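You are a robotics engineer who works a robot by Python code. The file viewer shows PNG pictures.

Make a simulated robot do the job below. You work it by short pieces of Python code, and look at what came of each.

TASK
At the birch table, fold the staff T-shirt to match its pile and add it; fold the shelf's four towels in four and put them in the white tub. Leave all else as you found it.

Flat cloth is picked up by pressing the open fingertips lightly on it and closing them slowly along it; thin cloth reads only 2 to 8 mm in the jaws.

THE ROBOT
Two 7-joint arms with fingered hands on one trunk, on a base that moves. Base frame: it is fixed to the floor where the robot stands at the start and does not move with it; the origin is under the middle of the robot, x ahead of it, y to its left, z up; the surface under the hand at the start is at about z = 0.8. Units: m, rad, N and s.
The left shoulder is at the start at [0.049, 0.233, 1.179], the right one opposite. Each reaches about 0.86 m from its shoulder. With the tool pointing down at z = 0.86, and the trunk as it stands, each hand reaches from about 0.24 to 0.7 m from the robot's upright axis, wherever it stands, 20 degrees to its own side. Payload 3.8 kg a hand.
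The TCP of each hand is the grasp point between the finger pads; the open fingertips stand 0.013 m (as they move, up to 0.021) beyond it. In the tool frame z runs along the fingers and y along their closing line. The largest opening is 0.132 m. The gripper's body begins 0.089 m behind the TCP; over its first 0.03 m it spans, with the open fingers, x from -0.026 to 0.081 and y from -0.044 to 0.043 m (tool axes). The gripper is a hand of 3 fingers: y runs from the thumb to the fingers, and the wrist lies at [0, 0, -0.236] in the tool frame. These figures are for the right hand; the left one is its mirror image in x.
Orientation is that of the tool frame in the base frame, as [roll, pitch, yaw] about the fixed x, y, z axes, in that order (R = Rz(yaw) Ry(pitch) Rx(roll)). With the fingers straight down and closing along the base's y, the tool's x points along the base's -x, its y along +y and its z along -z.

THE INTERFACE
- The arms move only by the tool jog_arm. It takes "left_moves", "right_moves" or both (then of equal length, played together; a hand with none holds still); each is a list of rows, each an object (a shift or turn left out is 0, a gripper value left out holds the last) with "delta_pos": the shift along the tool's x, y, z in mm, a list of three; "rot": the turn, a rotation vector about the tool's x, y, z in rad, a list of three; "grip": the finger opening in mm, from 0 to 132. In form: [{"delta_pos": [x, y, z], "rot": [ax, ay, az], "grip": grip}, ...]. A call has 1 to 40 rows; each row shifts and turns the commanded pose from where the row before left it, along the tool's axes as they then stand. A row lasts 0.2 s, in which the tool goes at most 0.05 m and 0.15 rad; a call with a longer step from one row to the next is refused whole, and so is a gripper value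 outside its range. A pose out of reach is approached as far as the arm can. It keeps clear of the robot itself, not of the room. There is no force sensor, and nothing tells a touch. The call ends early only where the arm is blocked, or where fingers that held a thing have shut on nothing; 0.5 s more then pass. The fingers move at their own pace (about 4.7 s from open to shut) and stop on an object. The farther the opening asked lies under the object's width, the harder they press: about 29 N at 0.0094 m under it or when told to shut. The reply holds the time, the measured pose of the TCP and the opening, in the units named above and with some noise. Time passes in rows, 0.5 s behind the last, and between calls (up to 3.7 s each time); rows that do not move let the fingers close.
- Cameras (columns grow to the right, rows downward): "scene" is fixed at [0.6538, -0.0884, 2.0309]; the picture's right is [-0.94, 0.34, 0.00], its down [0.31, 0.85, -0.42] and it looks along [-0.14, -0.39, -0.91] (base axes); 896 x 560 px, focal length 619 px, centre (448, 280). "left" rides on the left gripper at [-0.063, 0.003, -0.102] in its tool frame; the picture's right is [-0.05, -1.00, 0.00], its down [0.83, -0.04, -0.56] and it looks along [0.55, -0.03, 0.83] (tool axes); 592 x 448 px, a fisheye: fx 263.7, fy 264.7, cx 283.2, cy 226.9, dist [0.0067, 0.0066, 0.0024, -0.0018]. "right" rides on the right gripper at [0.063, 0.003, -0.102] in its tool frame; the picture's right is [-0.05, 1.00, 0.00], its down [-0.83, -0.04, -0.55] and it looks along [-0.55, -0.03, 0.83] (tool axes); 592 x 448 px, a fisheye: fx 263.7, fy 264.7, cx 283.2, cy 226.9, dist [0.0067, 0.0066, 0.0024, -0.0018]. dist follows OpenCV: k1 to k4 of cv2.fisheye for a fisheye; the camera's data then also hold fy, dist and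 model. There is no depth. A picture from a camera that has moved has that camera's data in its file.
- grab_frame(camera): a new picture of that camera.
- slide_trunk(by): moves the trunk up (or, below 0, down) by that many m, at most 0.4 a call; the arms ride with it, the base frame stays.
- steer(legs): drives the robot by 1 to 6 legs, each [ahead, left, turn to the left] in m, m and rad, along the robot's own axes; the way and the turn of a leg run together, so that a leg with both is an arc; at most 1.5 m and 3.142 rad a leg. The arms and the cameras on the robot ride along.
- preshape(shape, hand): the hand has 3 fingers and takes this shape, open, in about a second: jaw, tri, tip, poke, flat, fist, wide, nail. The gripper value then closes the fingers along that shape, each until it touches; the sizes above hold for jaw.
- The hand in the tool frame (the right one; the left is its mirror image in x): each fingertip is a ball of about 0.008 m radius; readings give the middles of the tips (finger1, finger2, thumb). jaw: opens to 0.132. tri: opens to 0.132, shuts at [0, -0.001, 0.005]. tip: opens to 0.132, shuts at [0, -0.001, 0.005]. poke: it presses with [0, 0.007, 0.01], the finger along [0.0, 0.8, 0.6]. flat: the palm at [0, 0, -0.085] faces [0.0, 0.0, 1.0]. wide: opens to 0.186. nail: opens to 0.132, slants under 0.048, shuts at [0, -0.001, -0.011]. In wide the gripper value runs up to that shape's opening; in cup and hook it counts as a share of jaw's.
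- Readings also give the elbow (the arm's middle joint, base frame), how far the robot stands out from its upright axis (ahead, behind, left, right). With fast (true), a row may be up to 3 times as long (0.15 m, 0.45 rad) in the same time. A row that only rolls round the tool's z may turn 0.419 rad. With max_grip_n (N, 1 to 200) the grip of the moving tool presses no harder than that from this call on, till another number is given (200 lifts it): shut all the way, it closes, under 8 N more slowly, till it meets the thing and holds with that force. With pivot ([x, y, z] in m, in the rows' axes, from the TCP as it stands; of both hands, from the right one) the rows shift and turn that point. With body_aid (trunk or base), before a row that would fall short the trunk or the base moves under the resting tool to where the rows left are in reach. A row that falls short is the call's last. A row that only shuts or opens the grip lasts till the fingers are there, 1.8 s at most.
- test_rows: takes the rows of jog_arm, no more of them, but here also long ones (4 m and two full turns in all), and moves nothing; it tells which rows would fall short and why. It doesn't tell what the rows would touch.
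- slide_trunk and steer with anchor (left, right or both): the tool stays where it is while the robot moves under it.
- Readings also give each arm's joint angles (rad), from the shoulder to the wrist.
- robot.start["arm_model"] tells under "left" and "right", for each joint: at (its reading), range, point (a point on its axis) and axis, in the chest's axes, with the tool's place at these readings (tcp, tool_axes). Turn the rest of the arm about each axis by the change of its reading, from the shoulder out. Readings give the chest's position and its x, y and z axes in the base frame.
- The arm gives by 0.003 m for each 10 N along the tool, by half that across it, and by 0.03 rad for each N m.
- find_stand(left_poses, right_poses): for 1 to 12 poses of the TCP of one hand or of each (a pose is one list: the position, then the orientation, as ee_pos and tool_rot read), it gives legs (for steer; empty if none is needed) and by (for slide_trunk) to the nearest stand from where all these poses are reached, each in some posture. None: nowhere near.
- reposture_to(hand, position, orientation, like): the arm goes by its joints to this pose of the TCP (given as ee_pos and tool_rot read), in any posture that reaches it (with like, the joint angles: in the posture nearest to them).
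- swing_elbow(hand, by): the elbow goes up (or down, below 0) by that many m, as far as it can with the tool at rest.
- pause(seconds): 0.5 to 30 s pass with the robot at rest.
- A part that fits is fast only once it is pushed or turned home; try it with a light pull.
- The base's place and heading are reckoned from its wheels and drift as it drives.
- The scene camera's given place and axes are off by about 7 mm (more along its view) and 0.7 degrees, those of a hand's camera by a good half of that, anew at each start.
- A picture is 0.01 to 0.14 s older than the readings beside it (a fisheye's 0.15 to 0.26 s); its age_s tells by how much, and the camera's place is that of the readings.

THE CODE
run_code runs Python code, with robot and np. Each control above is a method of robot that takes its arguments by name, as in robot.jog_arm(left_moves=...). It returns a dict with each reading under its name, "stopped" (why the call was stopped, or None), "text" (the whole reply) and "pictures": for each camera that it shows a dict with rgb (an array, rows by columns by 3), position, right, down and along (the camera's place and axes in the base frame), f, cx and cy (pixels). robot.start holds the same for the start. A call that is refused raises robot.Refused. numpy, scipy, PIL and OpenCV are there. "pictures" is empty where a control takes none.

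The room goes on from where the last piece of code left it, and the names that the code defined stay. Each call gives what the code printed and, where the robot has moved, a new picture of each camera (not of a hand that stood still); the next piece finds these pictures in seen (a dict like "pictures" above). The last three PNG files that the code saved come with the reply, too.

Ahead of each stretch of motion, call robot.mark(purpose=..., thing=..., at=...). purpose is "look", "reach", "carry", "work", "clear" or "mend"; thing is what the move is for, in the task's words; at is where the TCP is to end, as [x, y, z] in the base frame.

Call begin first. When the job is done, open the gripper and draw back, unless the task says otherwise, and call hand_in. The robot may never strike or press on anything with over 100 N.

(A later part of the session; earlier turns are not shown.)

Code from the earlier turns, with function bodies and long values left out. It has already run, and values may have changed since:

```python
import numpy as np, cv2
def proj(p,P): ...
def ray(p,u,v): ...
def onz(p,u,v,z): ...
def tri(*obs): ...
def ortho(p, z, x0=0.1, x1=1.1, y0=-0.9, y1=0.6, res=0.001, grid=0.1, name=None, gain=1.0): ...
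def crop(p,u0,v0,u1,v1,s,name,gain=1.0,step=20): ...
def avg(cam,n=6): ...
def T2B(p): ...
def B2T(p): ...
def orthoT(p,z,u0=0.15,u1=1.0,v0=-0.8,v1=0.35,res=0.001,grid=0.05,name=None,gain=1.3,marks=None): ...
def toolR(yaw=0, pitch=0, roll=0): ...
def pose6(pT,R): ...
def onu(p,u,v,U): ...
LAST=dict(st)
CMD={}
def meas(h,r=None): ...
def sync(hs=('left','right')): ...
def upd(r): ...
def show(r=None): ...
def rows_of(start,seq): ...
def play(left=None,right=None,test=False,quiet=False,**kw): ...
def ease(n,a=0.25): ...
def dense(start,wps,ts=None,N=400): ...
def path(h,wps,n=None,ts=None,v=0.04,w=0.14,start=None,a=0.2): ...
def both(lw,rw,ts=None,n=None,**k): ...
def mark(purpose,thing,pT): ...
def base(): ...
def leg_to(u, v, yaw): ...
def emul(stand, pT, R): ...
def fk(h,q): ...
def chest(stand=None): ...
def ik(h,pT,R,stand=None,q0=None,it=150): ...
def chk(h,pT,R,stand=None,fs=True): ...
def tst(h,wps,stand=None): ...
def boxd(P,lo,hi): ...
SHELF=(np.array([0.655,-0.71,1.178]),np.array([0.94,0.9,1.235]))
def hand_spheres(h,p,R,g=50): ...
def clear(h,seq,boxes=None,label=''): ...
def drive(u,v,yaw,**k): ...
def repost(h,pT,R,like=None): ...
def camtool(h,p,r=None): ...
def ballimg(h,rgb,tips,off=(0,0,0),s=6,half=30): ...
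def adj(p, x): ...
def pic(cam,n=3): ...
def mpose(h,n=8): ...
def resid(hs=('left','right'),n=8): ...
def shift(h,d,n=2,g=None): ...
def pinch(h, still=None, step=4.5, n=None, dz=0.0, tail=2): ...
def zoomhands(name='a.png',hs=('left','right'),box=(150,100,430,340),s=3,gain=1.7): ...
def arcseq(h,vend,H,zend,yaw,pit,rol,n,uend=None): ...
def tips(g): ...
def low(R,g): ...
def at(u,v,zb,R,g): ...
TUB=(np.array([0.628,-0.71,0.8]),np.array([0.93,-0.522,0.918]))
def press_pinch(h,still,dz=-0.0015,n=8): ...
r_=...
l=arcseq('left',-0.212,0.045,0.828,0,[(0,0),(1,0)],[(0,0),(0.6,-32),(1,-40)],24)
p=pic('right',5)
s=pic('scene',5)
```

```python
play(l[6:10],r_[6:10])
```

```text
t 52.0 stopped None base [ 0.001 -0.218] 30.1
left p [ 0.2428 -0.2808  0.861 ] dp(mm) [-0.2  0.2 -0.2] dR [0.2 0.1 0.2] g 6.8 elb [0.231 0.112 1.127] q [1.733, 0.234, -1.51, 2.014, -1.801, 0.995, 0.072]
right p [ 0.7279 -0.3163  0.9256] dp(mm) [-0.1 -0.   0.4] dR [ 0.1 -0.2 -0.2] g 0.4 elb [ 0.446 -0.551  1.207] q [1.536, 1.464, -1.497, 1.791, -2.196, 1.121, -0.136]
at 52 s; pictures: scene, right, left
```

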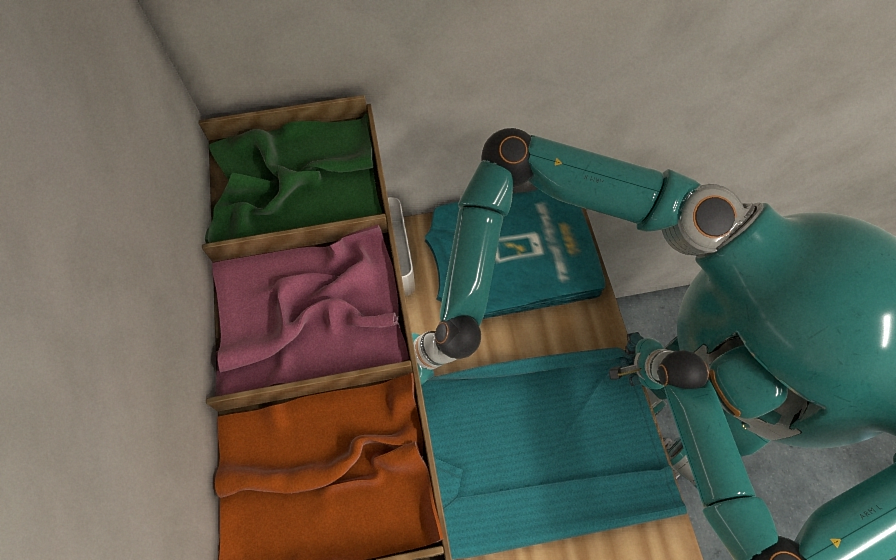

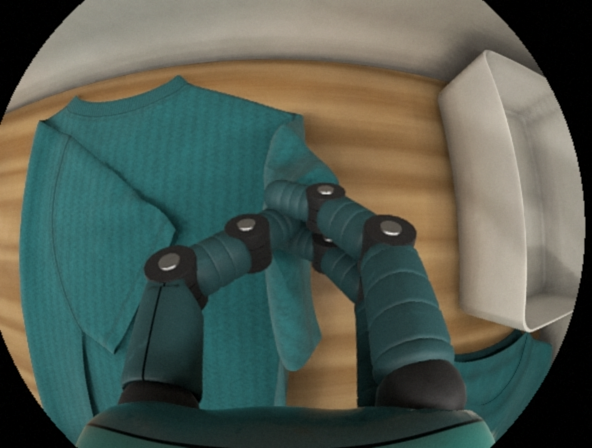

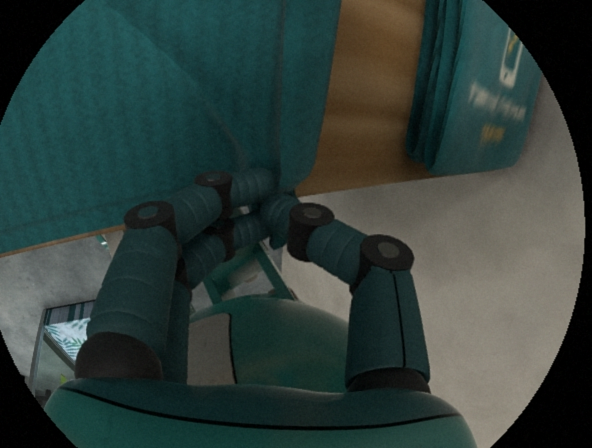

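```python
play(l[10:],r_[10:])
B={k:pic(k) for k in('left','right','scene')}
orthoT(B['right'],0.812,0.5,1.0,-0.45,0.15,res=0.0006,name='a.png',gain=1.6)
orthoT(B['scene'],0.808,0.15,0.7,-0.75,0.1,res=0.0007,name='b.png',gain=1.4)
```

```text
t 56.1 stopped None base [ 0.001 -0.218] 30.1
left p [ 0.2424 -0.2123  0.8273] dp(mm) [-0.6 -0.3 -0.7] dR [0.2 0.  0.1] g 6.7 elb [0.158 0.218 1.076] q [1.482, 0.569, -1.566, 2.1, -1.782, 0.707, -0.304]
right p [ 0.7279 -0.097   0.8349] dp(mm) [-0.1  0.   0.9] dR [0.1 0.  0.2] g 0.3 elb [ 0.461 -0.282  1.116] q [1.606, 0.559, -1.484, 0.81, -2.068, 1.335, -0.393]
at 57 s; pictures: scene, right, left, a.png, b.png
```

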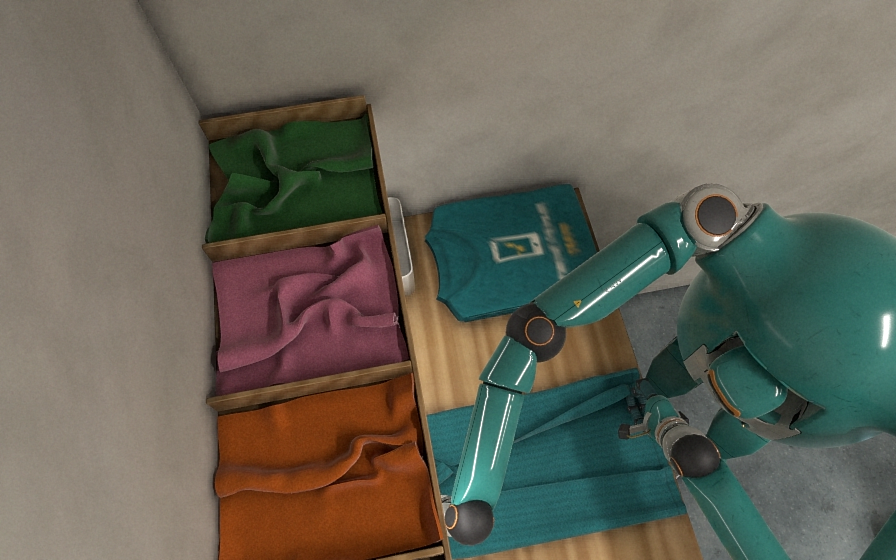

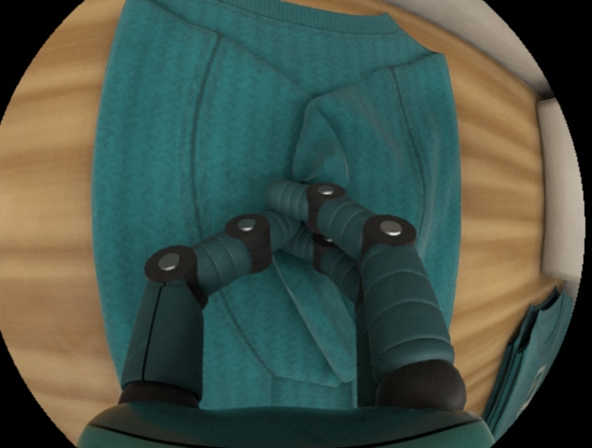

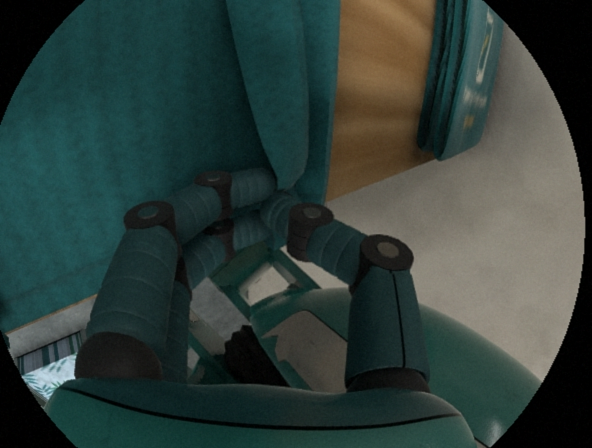

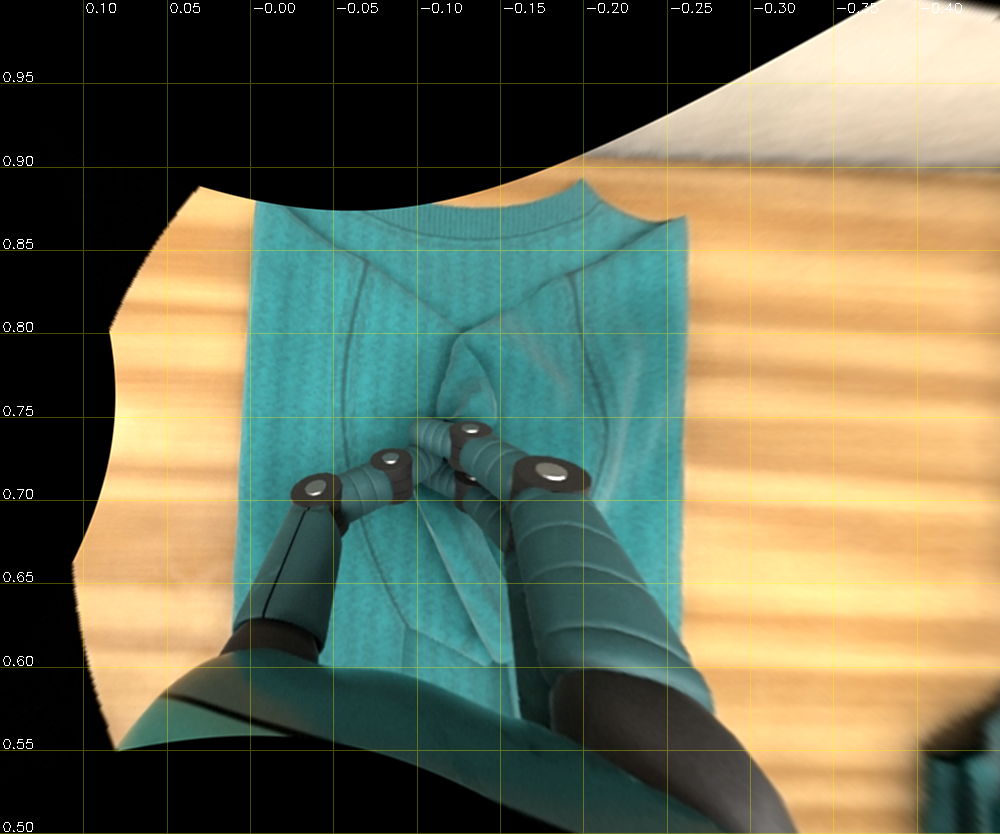

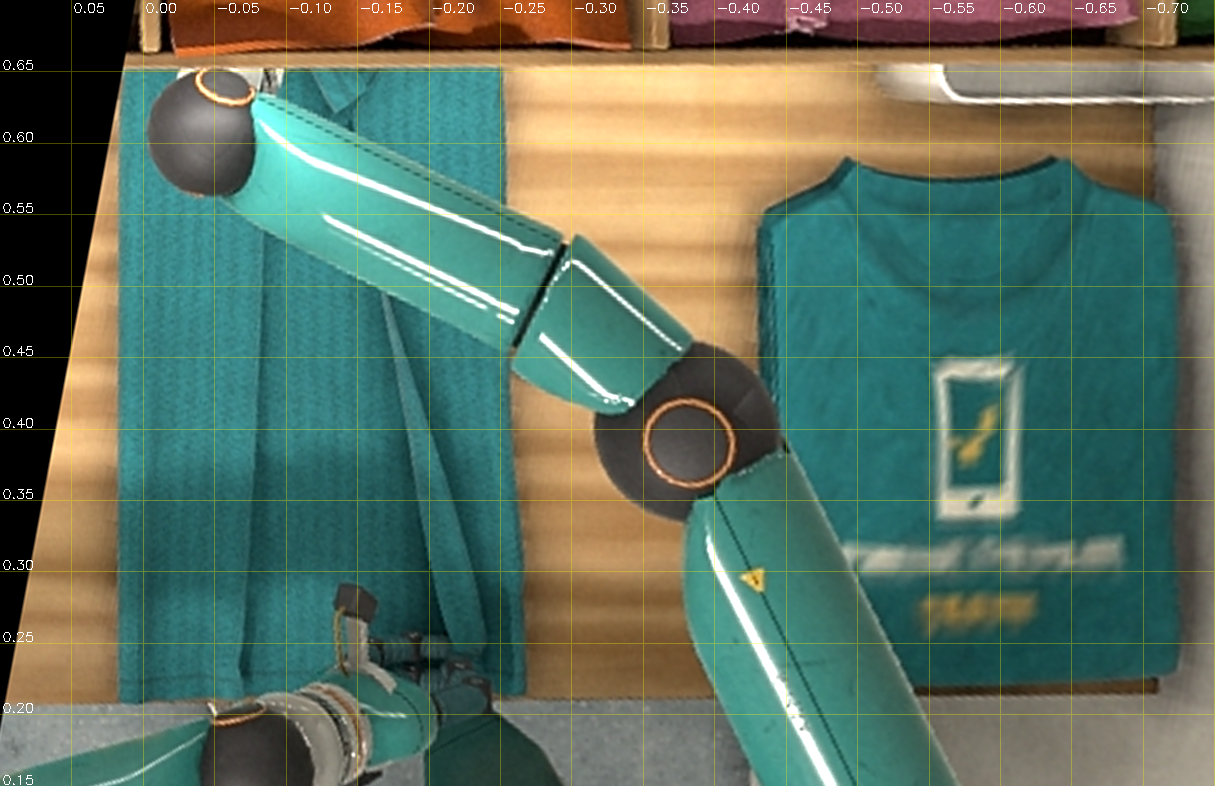

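```python
mark('work','staff T-shirt',[0.243,-0.188,0.828])
pl,Rl,_=CMD['left']; pr,Rr_,_=CMD['right']
l=path('left',[(pl+[0,0.025,0],Rl,0)],n=4); pl=l[-1][0]
l+=[(pl+np.array([0,0.002*i,0.0014*i]),Rl,min(5*i+5,30)) for i in range(1,6)]
l+=path('left',[([0.243,-0.135,0.842],toolR(0,0,-35),36),([0.27,-0.06,0.90],toolR(0,0,-15),45)],n=14,start=l[-1])
Ra=toolR(180,22,-4)
r_=[(pr,Rr_,0)]*2+[(pr+np.array([0,-0.001*i,0.001*i]),Rr_,5*i+3) for i in range(1,5)]
r_+=path('right',[at(0.728,-0.118,0.824,Ra,45)],n=5,start=r_[-1])
r_+=path('right',[at(0.728,-0.112,0.8135,toolR(180,20,0),45),at(0.728,-0.06,0.8135,toolR(180,22,4),35),at(0.73,-0.005,0.8135,toolR(180,25,10),25),at(0.70,0.01,0.845,toolR(180,26,12),25),at(0.58,-0.08,0.88,toolR(180,20,5),45)],n=20,start=r_[-1])
clear('right',r_); t=play(l,r_,test=True)
if 'every row' in t['text']:
    play(l,r_)
    B={k:pic(k) for k in('left','right','scene')}
    orthoT(B['right'],0.808,0.4,1.0,-0.45,0.15,res=0.0007,name='a.png',gain=1.6)
    orthoT(B['scene'],0.808,0.15,0.7,-0.75,0.1,res=0.0007,name='b.png',gain=1.4)
```

```text
right 31 rows; clearance {'shelf': (0.076, 22, 0)} zmin 0.848 vmin -0.169
test 31 rows, step 1 : every row is in reach
left fingertips at the last pose, as now bent (base frame): [[0.269, -0.1, 0.895], [0.245, -0.096, 0.895], [0.256, -0.106, 0.901]]
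right fingertips at the last pose, as now bent (base frame): [[0.57, -0.177, 0.902], [0.548, -0.176, 0.892], [0.558, -0.174, 0.9]]
t 63.3 stopped None base [ 0.001 -0.218] 30.1
left p [ 0.2695 -0.0597  0.9   ] dp(mm) [-0.5  0.3  0. ] dR [ 0.  -0.2  0.2] g 42.1 elb [0.133 0.258 1.204] q [1.806, 0.831, -1.532, 2.162, -1.489, 1.073, -0.421]
right p [ 0.5792 -0.0793  0.9002] dp(mm) [-0.8  0.7  1. ] dR [ 0.1 -0.2  0.1] g 45.7 elb [ 0.487 -0.395  1.163] q [1.602, 0.944, -1.342, 1.709, -1.958, 1.379, 0.138]
at 63 s; pictures: scene, right, left, a.png, b.png
```

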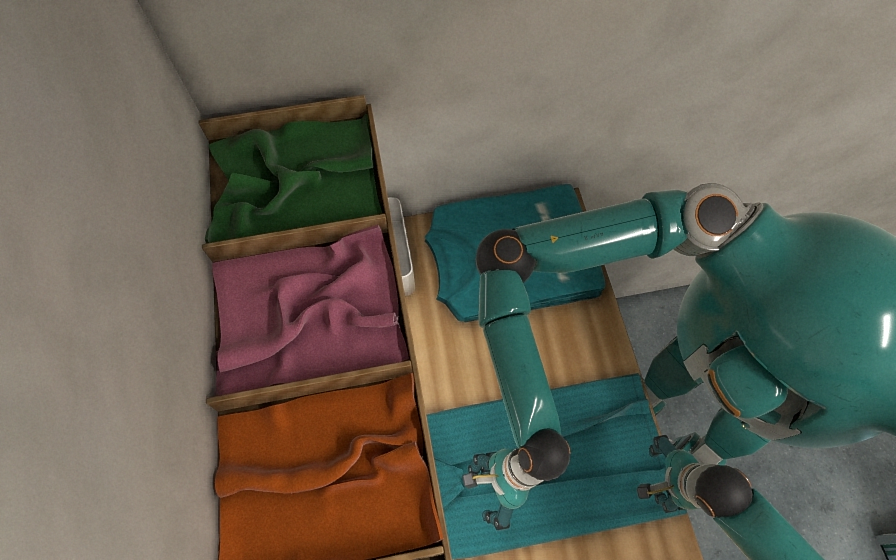

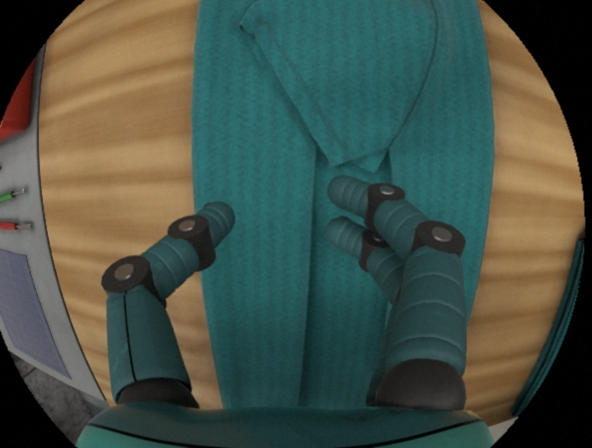

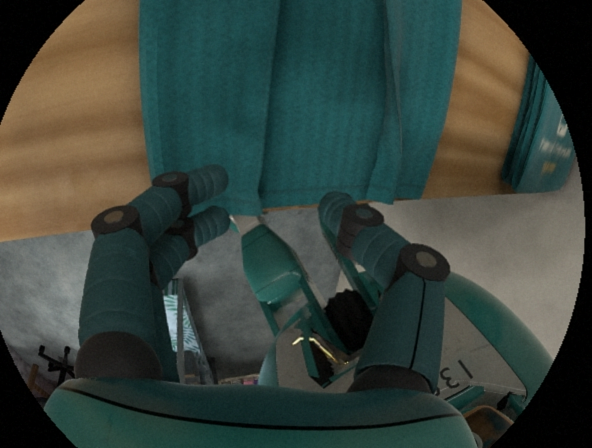

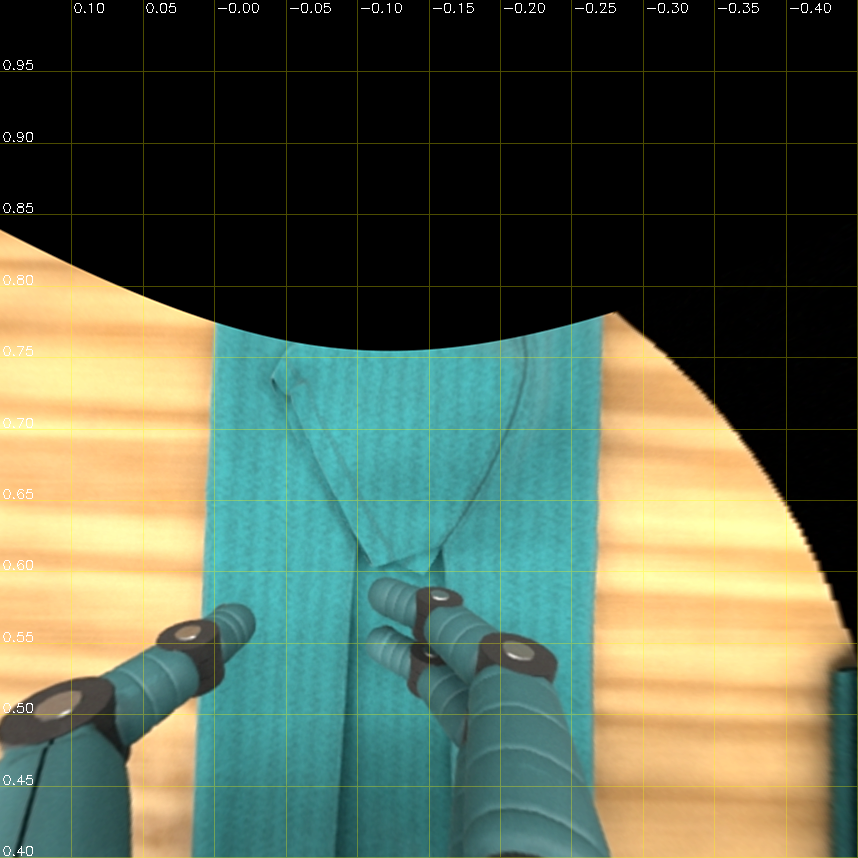

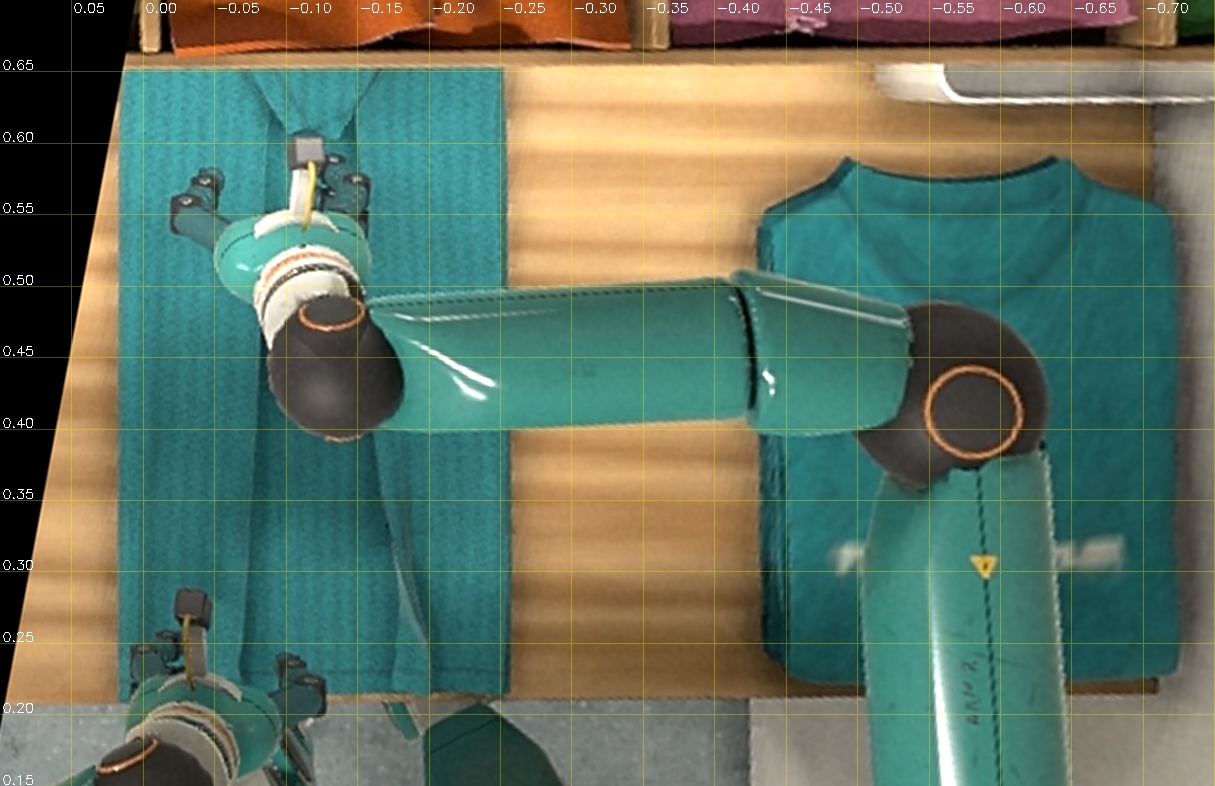

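```python
cv_=-0.124
def tst2(lw,rw,stand=None):
    s=stand if stand is not None else base(); a={}
    for h,wps in(('left',lw),('right',rw)):
        if wps: a[h+'_moves']=rows_of(CMD[h],[(*emul(s,x[0],x[1]),None) for x in wps])[0]
    r=robot.test_rows(**a); print(stand,r['text'].split('\nleft fingertips')[0].split('\nright fingertips')[0]); return r
def sym(u,dv,z,pit,rol,g=None,cv=None,yaw=90):
    cv=cv_ if cv is None else cv
    return ([u,cv+dv,z],toolR(yaw,pit,-rol),g),([u,cv-dv,z],toolR(180-yaw,pit,rol),g)
W=[sym(0.27,0.105,0.87,0,0),sym(0.245,0.105,0.815,0,0),sym(0.26,0.105,0.815,0,0),sym(0.24,0.105,0.95,0,20),sym(0.23,0.105,1.08,0,40),sym(0.23,0.105,1.19,0,50),sym(0.36,0.105,1.1,0,40),sym(0.5,0.105,0.98,0,20),sym(0.62,0.105,0.84,5,0),sym(0.70,0.105,0.83,25,0)]
for s in [(0,cv_,0),(-0.03,cv_,0),(-0.06,cv_,0)]:
    tst2([w[0] for w in W],[w[1] for w in W],s)
```

```text
(0, -0.124, 0) left hand would fall short: row 4, 5, 6, 7 (row 4: joint 4 at its end (1 is at the shoulder); short by 0.1 m and 0.244 rad; another posture of the arm reaches the last pose; with body_aid the robot looks for a place from which the rows are in reach)
right hand would fall short: row 4, 5, 6, 7 (row 4: joint 4, 6 at its end (1 is at the shoulder); short by 0.092 m and 0.244 rad; another posture of the arm reaches the last pose; with body_aid the robot looks for a place from which the rows are in reach)
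(-0.03, -0.124, 0) left hand would fall short: row 4, 5, 6 (row 4: joint 4, 6 at its end (1 is at the shoulder); short by 0.046 m and 0.122 rad; another posture of the arm reaches the last pose; with body_aid the robot looks for a place from which the rows are in reach)
right hand would fall short: row 4, 5, 6 (row 4: joint 4, 6 at its end (1 is at the shoulder); short by 0.04 m and 0.105 rad; another posture of the arm reaches the last pose; with body_aid the robot looks for a place from which the rows are in reach)
(-0.06, -0.124, 0) left hand would fall short: row 9, 10 (row 9: the arm is stretched; short by 0.009 m and 0.017 rad; the last pose is in reach with the trunk moved by -0.15 m; with body_aid the robot looks for a place from which the rows are in reach)
right hand would fall short: row 9, 10 (row 9: the arm is stretched; short by 0.011 m and 0.017 rad; the last pose is in reach with the trunk moved by -0.15 m; with body_aid the robot looks for a place from which the rows are in reach)
at 63 s; pictures: scene
```

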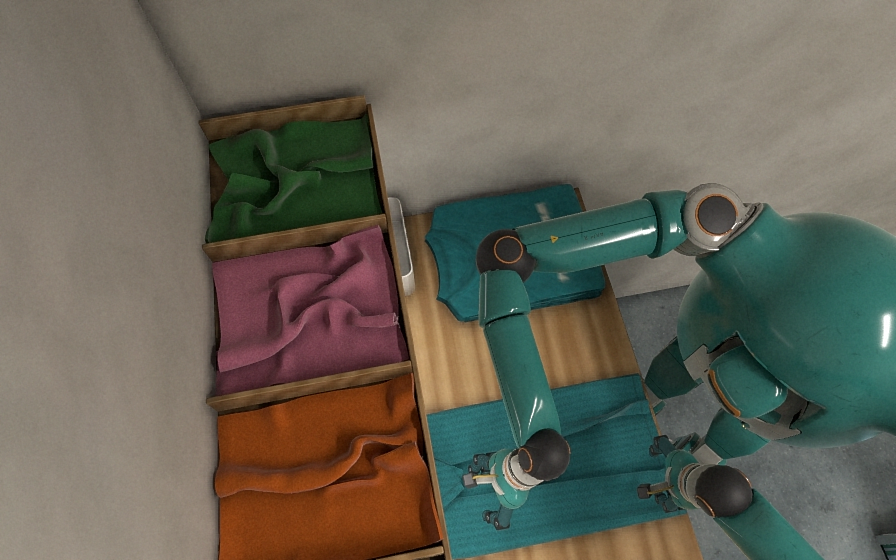

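```python
W=[sym(0.27,0.105,0.87,0,0),sym(0.245,0.105,0.815,0,0),sym(0.26,0.105,0.815,0,0),sym(0.245,0.105,0.95,-20,8),sym(0.23,0.105,1.08,-28,22),sym(0.23,0.105,1.19,-30,35),sym(0.36,0.105,1.1,-25,25),sym(0.5,0.105,0.98,-10,10),sym(0.62,0.105,0.84,5,0),sym(0.70,0.105,0.83,25,0)]
for s in [(0.02,cv_,0),(0,cv_,0),(-0.02,cv_,0)]:
    tst2([w[0] for w in W],[w[1] for w in W],s)
```

```text
(0.02, -0.124, 0) every row is in reach
(0, -0.124, 0) every row is in reach
(-0.02, -0.124, 0) every row is in reach
at 63 s; pictures: scene
```

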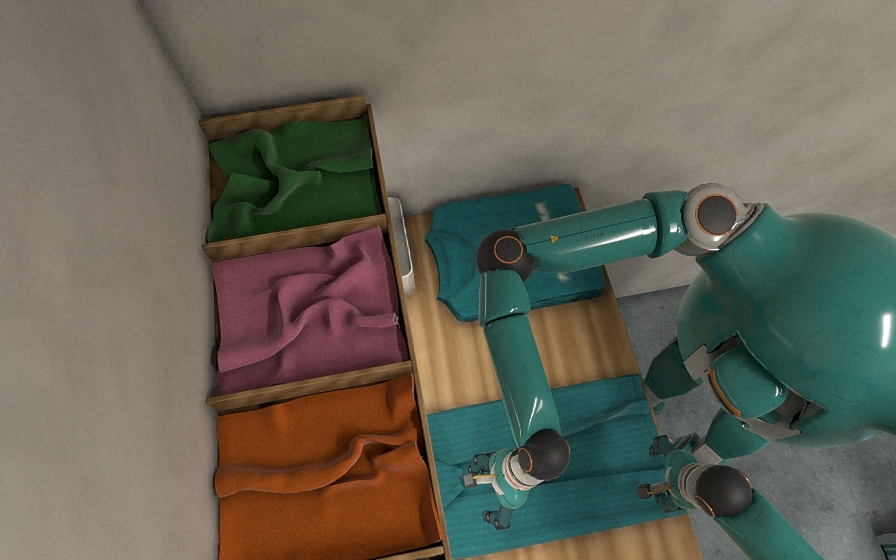

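```python
mark('reach','staff T-shirt',[0.25,cv_+0.105,0.845])
r=drive(0,cv_,0)
if not r['stopped']:
    a,b=sym(0.25,0.105,0.845,0,0,38)
    l,r_=both([a],[b]); t=play(l,r_,test=True)
    if 'every row' in t['text']:
        play(l,r_)
        B={k:pic(k) for k in('left','right','scene')}
        orthoT(B['left'],0.806,0.17,0.42,-0.3,0.1,res=0.0005,name='a.png',gain=1.7)
        orthoT(B['right'],0.806,0.17,0.42,-0.35,0.05,res=0.0005,name='b.png',gain=1.7)
```

```text
t 65.3 stopped None base [ 0.001 -0.125] -0.3
left p [ 0.3121 -0.1234  0.8999] dp(mm) [0. 0. 0.] dR [0. 0. 0.] g 42.1 elb [0.354 0.219 1.204] q [1.806, 0.829, -1.532, 2.162, -1.491, 1.073, -0.421]
right p [ 0.5699 -0.2966  0.8994] dp(mm) [0. 0. 0.] dR [0. 0. 0.] g 45.8 elb [ 0.33  -0.522  1.162] q [1.602, 0.944, -1.342, 1.707, -1.957, 1.379, 0.136]
test 18 rows, step 1 : every row is in reach
left fingertips at the last pose, as now bent (base frame): [[0.216, -0.043, 0.839], [0.212, -0.066, 0.839], [0.274, -0.065, 0.84]]
right fingertips at the last pose, as now bent (base frame): [[0.177, -0.274, 0.84], [0.181, -0.25, 0.839], [0.24, -0.272, 0.841]]
t 69.4 stopped None base [ 0.001 -0.124] -0.3
left p [ 0.2495 -0.0183  0.8454] dp(mm) [-0.5  0.7  0.4] dR [0.1 0.  0.1] g 37.3 elb [0.341 0.255 1.16 ] q [1.639, 0.901, -1.611, 2.501, -1.881, 1.337, 1.991]
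right p [ 0.2497 -0.229   0.845 ] dp(mm) [-0.3 -0.   0. ] dR [-0.  -0.2 -0. ] g 38.9 elb [ 0.314 -0.52   1.071] q [1.311, 0.843, -1.278, 2.487, -1.923, 1.639, 1.885]
at 69 s; pictures: scene, right, left, a.png, b.png
```

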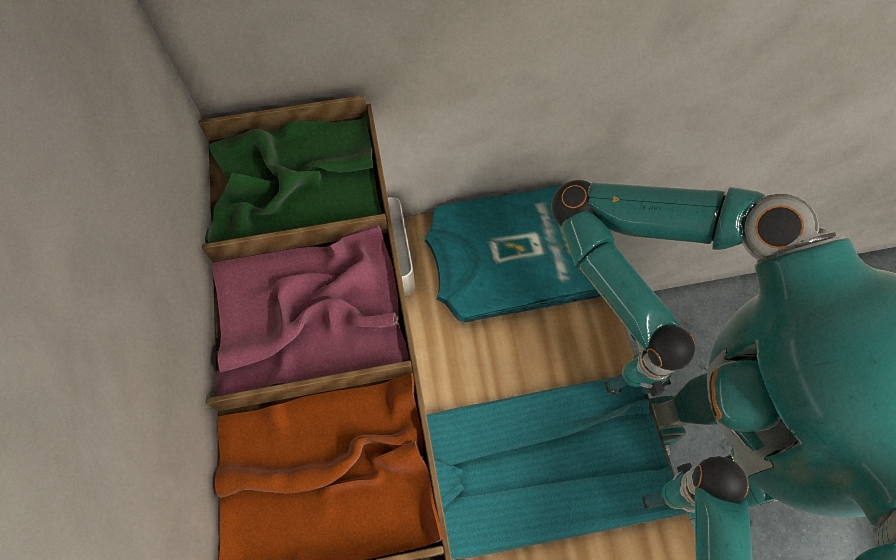

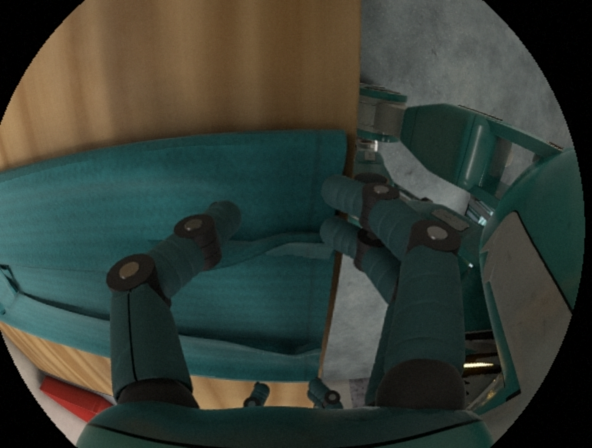

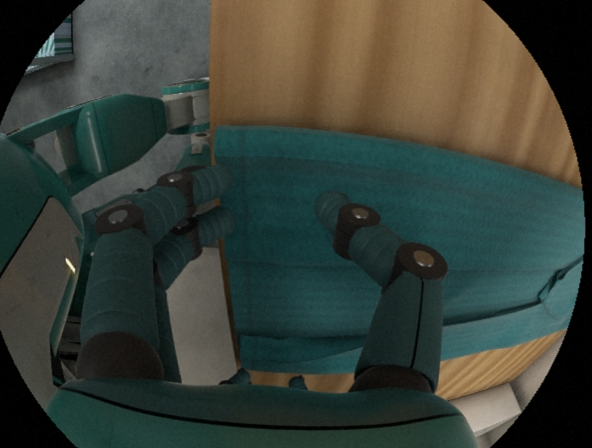

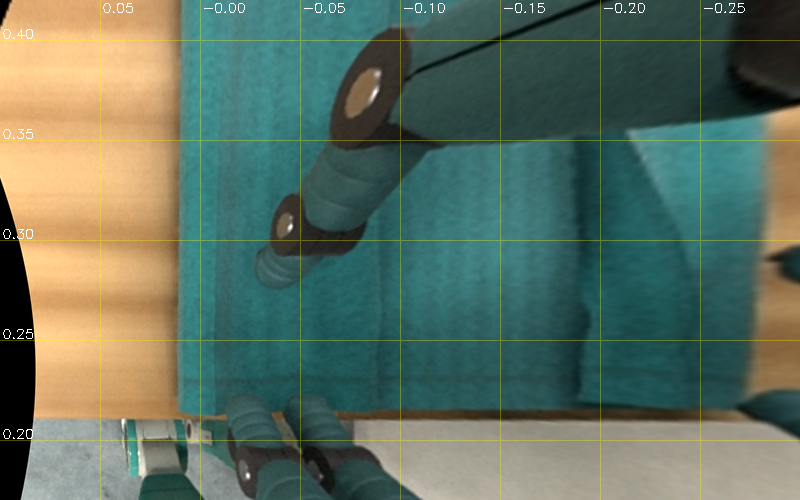

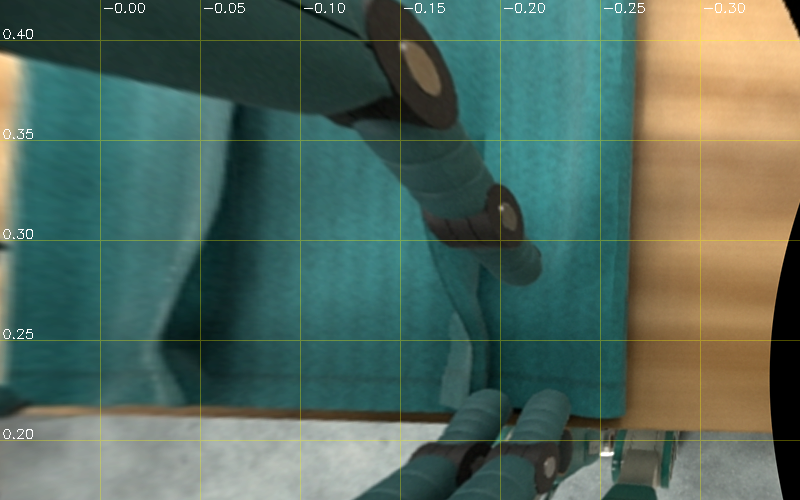

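```python
mark('reach','staff T-shirt',[0.249,-0.016,0.8155])
l=path('left',[([0.2495,-0.0165,0.826],toolR(90),38),([0.2495,-0.0165,0.8155],toolR(90),38)],n=7)
r_=path('right',[([0.2485,-0.2355,0.826],toolR(90),38),([0.2485,-0.2355,0.8155],toolR(90),38)],n=7)
r=play(l,r_)
def give(h): return (meas(h)[0][2]-CMD[h][0][2])*1000
dl=-max(0,3.0-give('left'))/1000; dr=-max(0,3.0-give('right'))/1000
print(dl,dr)
if max(-dl,-dr)<0.0026:
    mark('work','staff T-shirt',[0.267,-0.016,0.814])
    play(press_pinch('left',-1,dl,9),press_pinch('right',-1,dr,9))
    print(LAST['left_fingertips'],LAST['right_fingertips']); zoomhands()
```

```text
t 71.1 stopped None base [ 0.001 -0.124] -0.3
left p [ 0.2483 -0.0158  0.8174] dp(mm) [-1.2  0.7  1.9] dR [ 0.1  0.1 -0.2] g 37.3 elb [0.338 0.256 1.138] q [1.573, 0.88, -1.656, 2.464, -1.976, 1.325, 1.977]
right p [ 0.2473 -0.2347  0.8176] dp(mm) [-1.2  0.8  2.1] dR [ 0.  -0.1  0.1] g 39.4 elb [ 0.304 -0.529  1.059] q [1.26, 0.857, -1.34, 2.464, -2.016, 1.595, 1.85]
-0.0011000000000000983 -0.0009000000000000092
t 73.6 stopped None base [ 0.001 -0.124] -0.3
left p [ 0.2668 -0.0157  0.8157] dp(mm) [-0.7  0.8  1.3] dR [ 0.1  0.  -0.2] g 8.8 elb [0.337 0.26  1.141] q [1.576, 0.899, -1.646, 2.416, -1.95, 1.307, 1.911]
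right p [ 0.2656 -0.2349  0.816 ] dp(mm) [-0.9  0.6  1.4] dR [ 0.1 -0.2  0.1] g 9.0 elb [ 0.305 -0.532  1.063] q [1.267, 0.871, -1.325, 2.414, -1.998, 1.574, 1.791]
[[-0.0118, 0.0089, 0.0026], [0.0121, 0.0083, 0.0027], [-0.0003, -0.0061, 0.0008]] [[0.0124, 0.0079, 0.0025], [-0.0114, 0.0104, 0.0041], [-0.0003, -0.0066, 0.0016]]
at 74 s; pictures: scene, right, left, a.png
```

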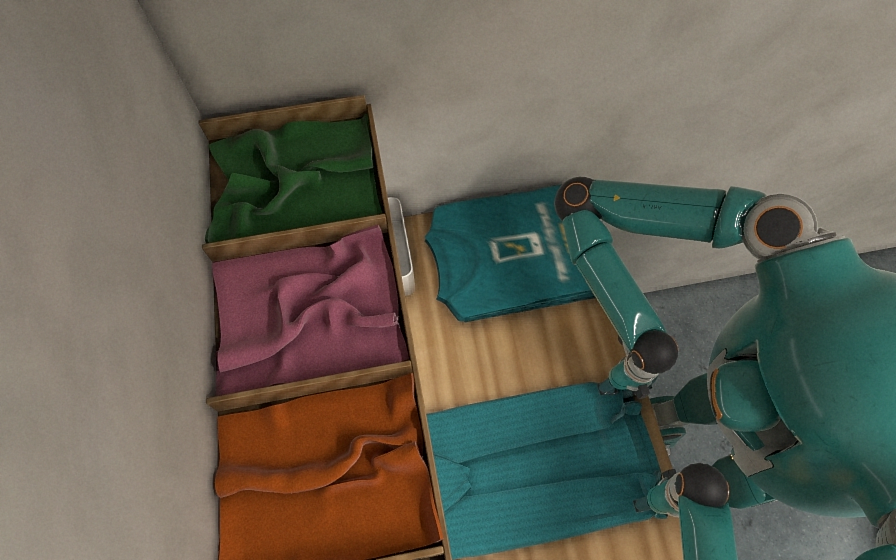

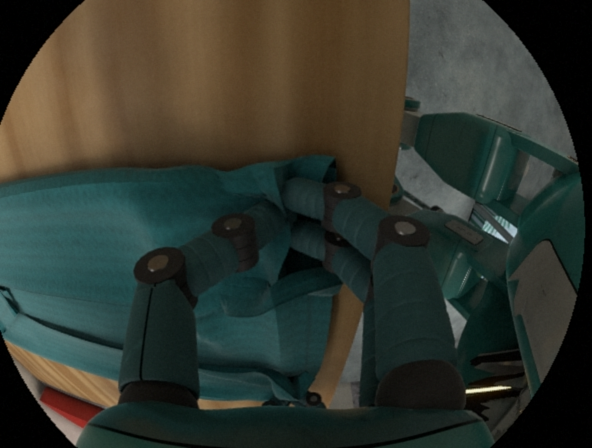

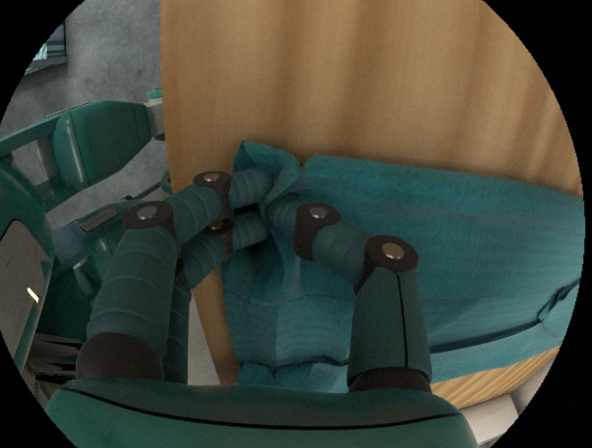

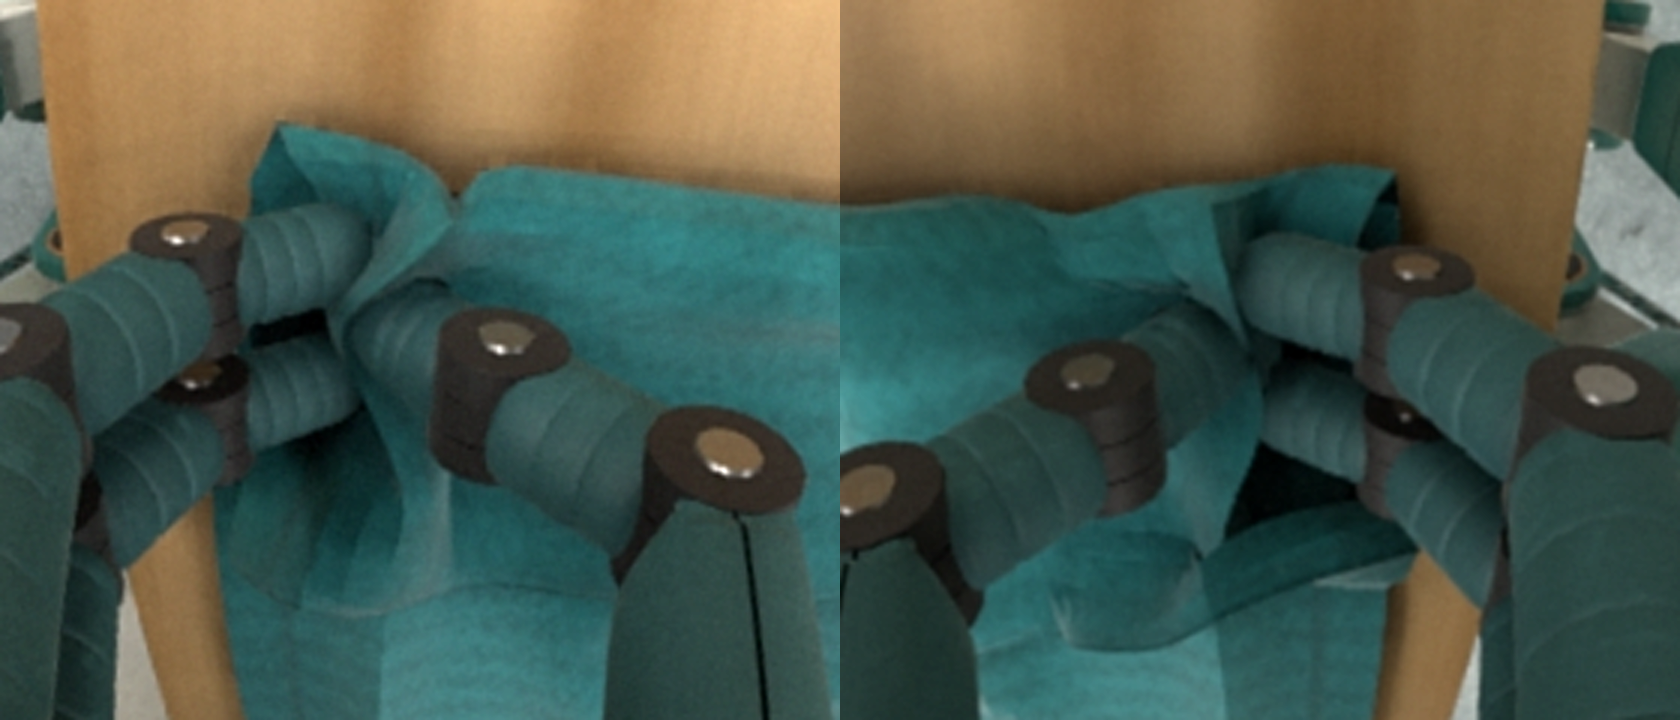

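```python
cv_=-0.126
W=[sym(0.255,0.1095,0.88,-12,2,0),sym(0.24,0.11,0.97,-24,6,0),sym(0.225,0.11,1.08,-30,12,0),sym(0.225,0.11,1.19,-32,20,0)]
l,r_=both([w[0] for w in W],[w[1] for w in W],v=0.03); t=play(l,r_,test=True)
if 'every row' in t['text']:
    mark('work','staff T-shirt',l[-1][0]); play(l,r_)
```

```text
test 16 rows, step 1 : every row is in reach
left fingertips at the last pose, as now bent (base frame): [[0.212, -0.039, 1.188], [0.209, -0.061, 1.196], [0.223, -0.054, 1.186]]
right fingertips at the last pose, as now bent (base frame): [[0.172, -0.28, 1.187], [0.173, -0.257, 1.195], [0.188, -0.269, 1.185]]
t 77.3 stopped None base [ 0.001 -0.124] -0.3
left p [ 0.2242 -0.0153  1.1906] dp(mm) [-0.8  0.7  0.6] dR [0.2 0.1 0.2] g 7.2 elb [0.262 0.326 1.291] q [1.979, 1.29, -1.028, 2.079, -0.41, 1.606, 1.342]
right p [ 0.2238 -0.2351  1.19  ] dp(mm) [-1.2  0.9  0. ] dR [-0.   0.2 -0.2] g 7.1 elb [ 0.298 -0.558  1.229] q [1.709, 1.115, -0.644, 2.061, -0.515, 1.726, 1.573]
at 78 s; pictures: scene, right, left
```

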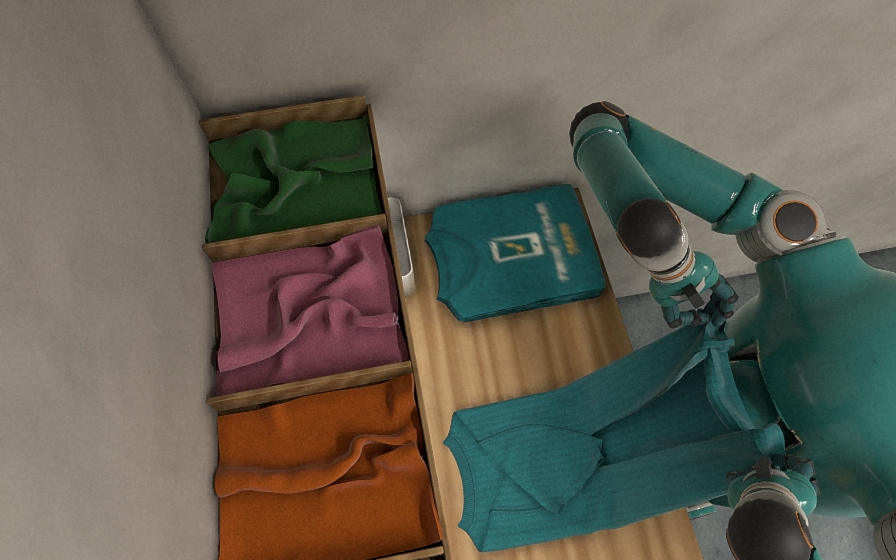

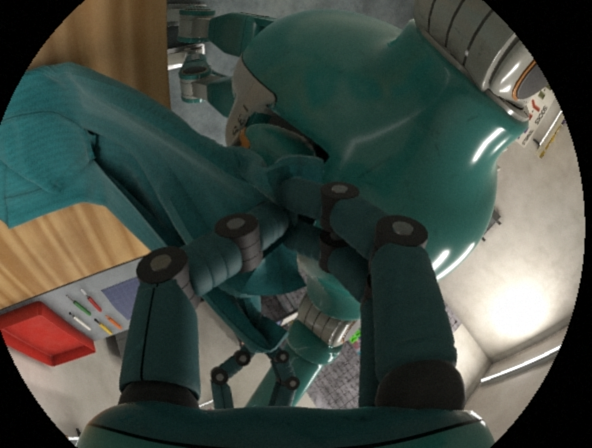

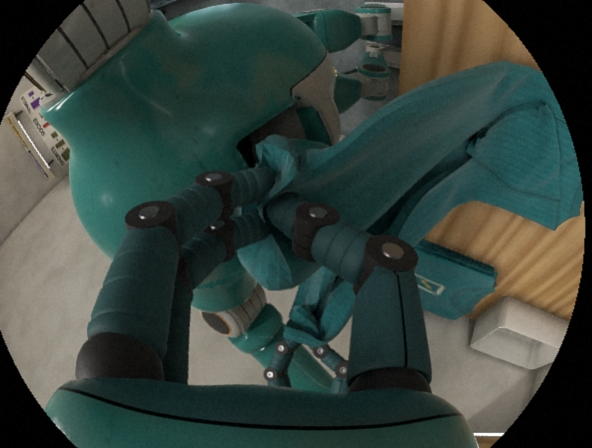

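```python
B={k:pic(k) for k in('scene',)}
orthoT(B['scene'],0.806,0.15,0.7,-0.75,0.1,res=0.0007,name='b.png',gain=1.4)
```

```text
at 78 s; pictures: b.png
```

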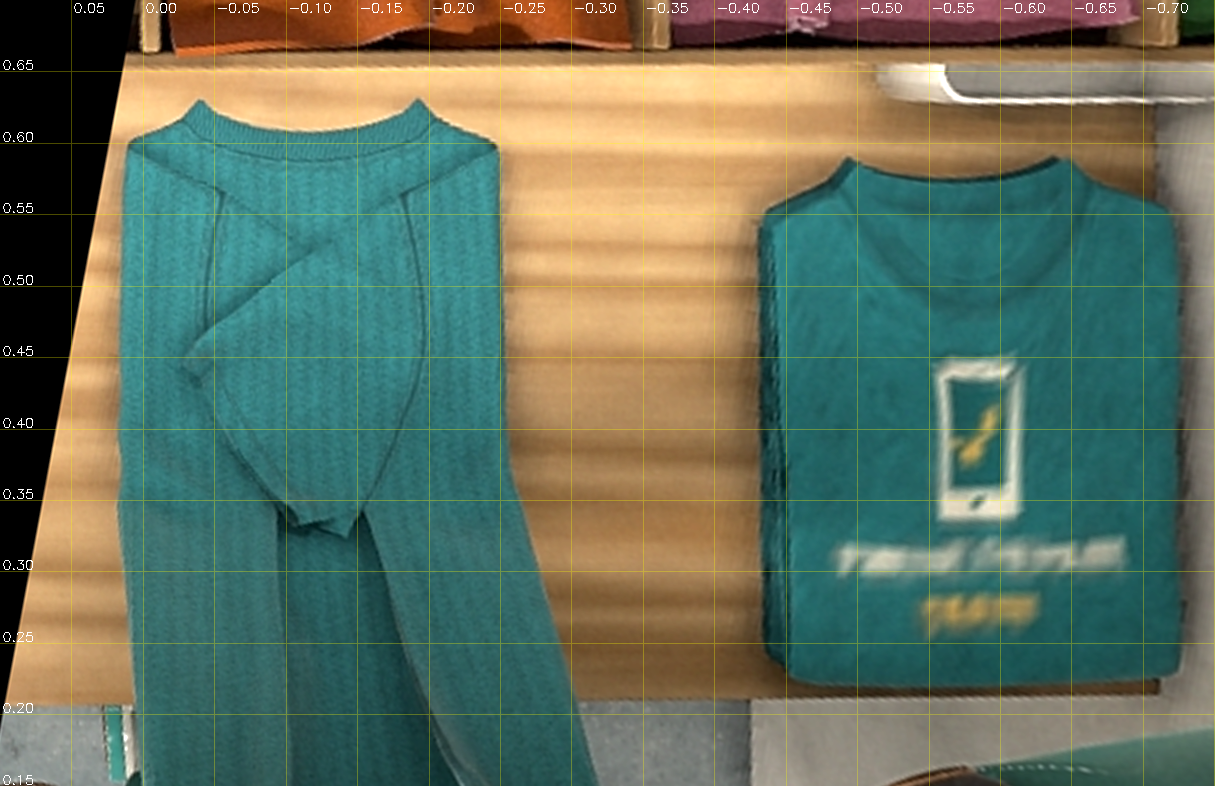

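```python
W=[sym(0.24,0.11,1.13,-33,15,0),sym(0.29,0.11,1.08,-35,10,0),sym(0.39,0.11,1.01,-33,5,0),sym(0.485,0.11,0.92,-25,2,0),sym(0.55,0.11,0.842,-20,0,0)]
l,r_=both([w[0] for w in W],[w[1] for w in W],v=0.03); clear('left',l); t=play(l,r_,test=True)
if 'every row' in t['text']:
    mark('work','staff T-shirt',l[-1][0]); play(l,r_)
    B={k:pic(k) for k in('scene',)}
    orthoT(B['scene'],0.812,0.15,0.7,-0.75,0.1,res=0.0007,name='b.png',gain=1.4)
```

```text
left 20 rows; clearance {'shelf': (0.041, 14, 0)} zmin 0.858 vmin -0.061
test 20 rows, step 1 : every row is in reach
left fingertips at the last pose, as now bent (base frame): [[0.534, -0.093, 0.842], [0.529, -0.116, 0.841], [0.545, -0.107, 0.839]]
right fingertips at the last pose, as now bent (base frame): [[0.493, -0.334, 0.842], [0.497, -0.311, 0.842], [0.507, -0.324, 0.839]]
t 82.4 stopped None base [ 0.001 -0.124] -0.3
left p [ 0.5491 -0.0149  0.8426] dp(mm) [-0.9  1.1  0.6] dR [0.1 0.  0.1] g 7.2 elb [0.372 0.121 1.13 ] q [1.674, 0.463, -1.492, 0.71, -1.271, 1.634, 0.572]
right p [ 0.549  -0.2355  0.8419] dp(mm) [-1.   0.5 -0.1] dR [ 0.1 -0.2 -0. ] g 7.0 elb [ 0.368 -0.371  1.123] q [1.651, 0.445, -1.417, 0.693, -1.342, 1.658, 0.567]
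at 83 s; pictures: scene, right, left, b.png
```

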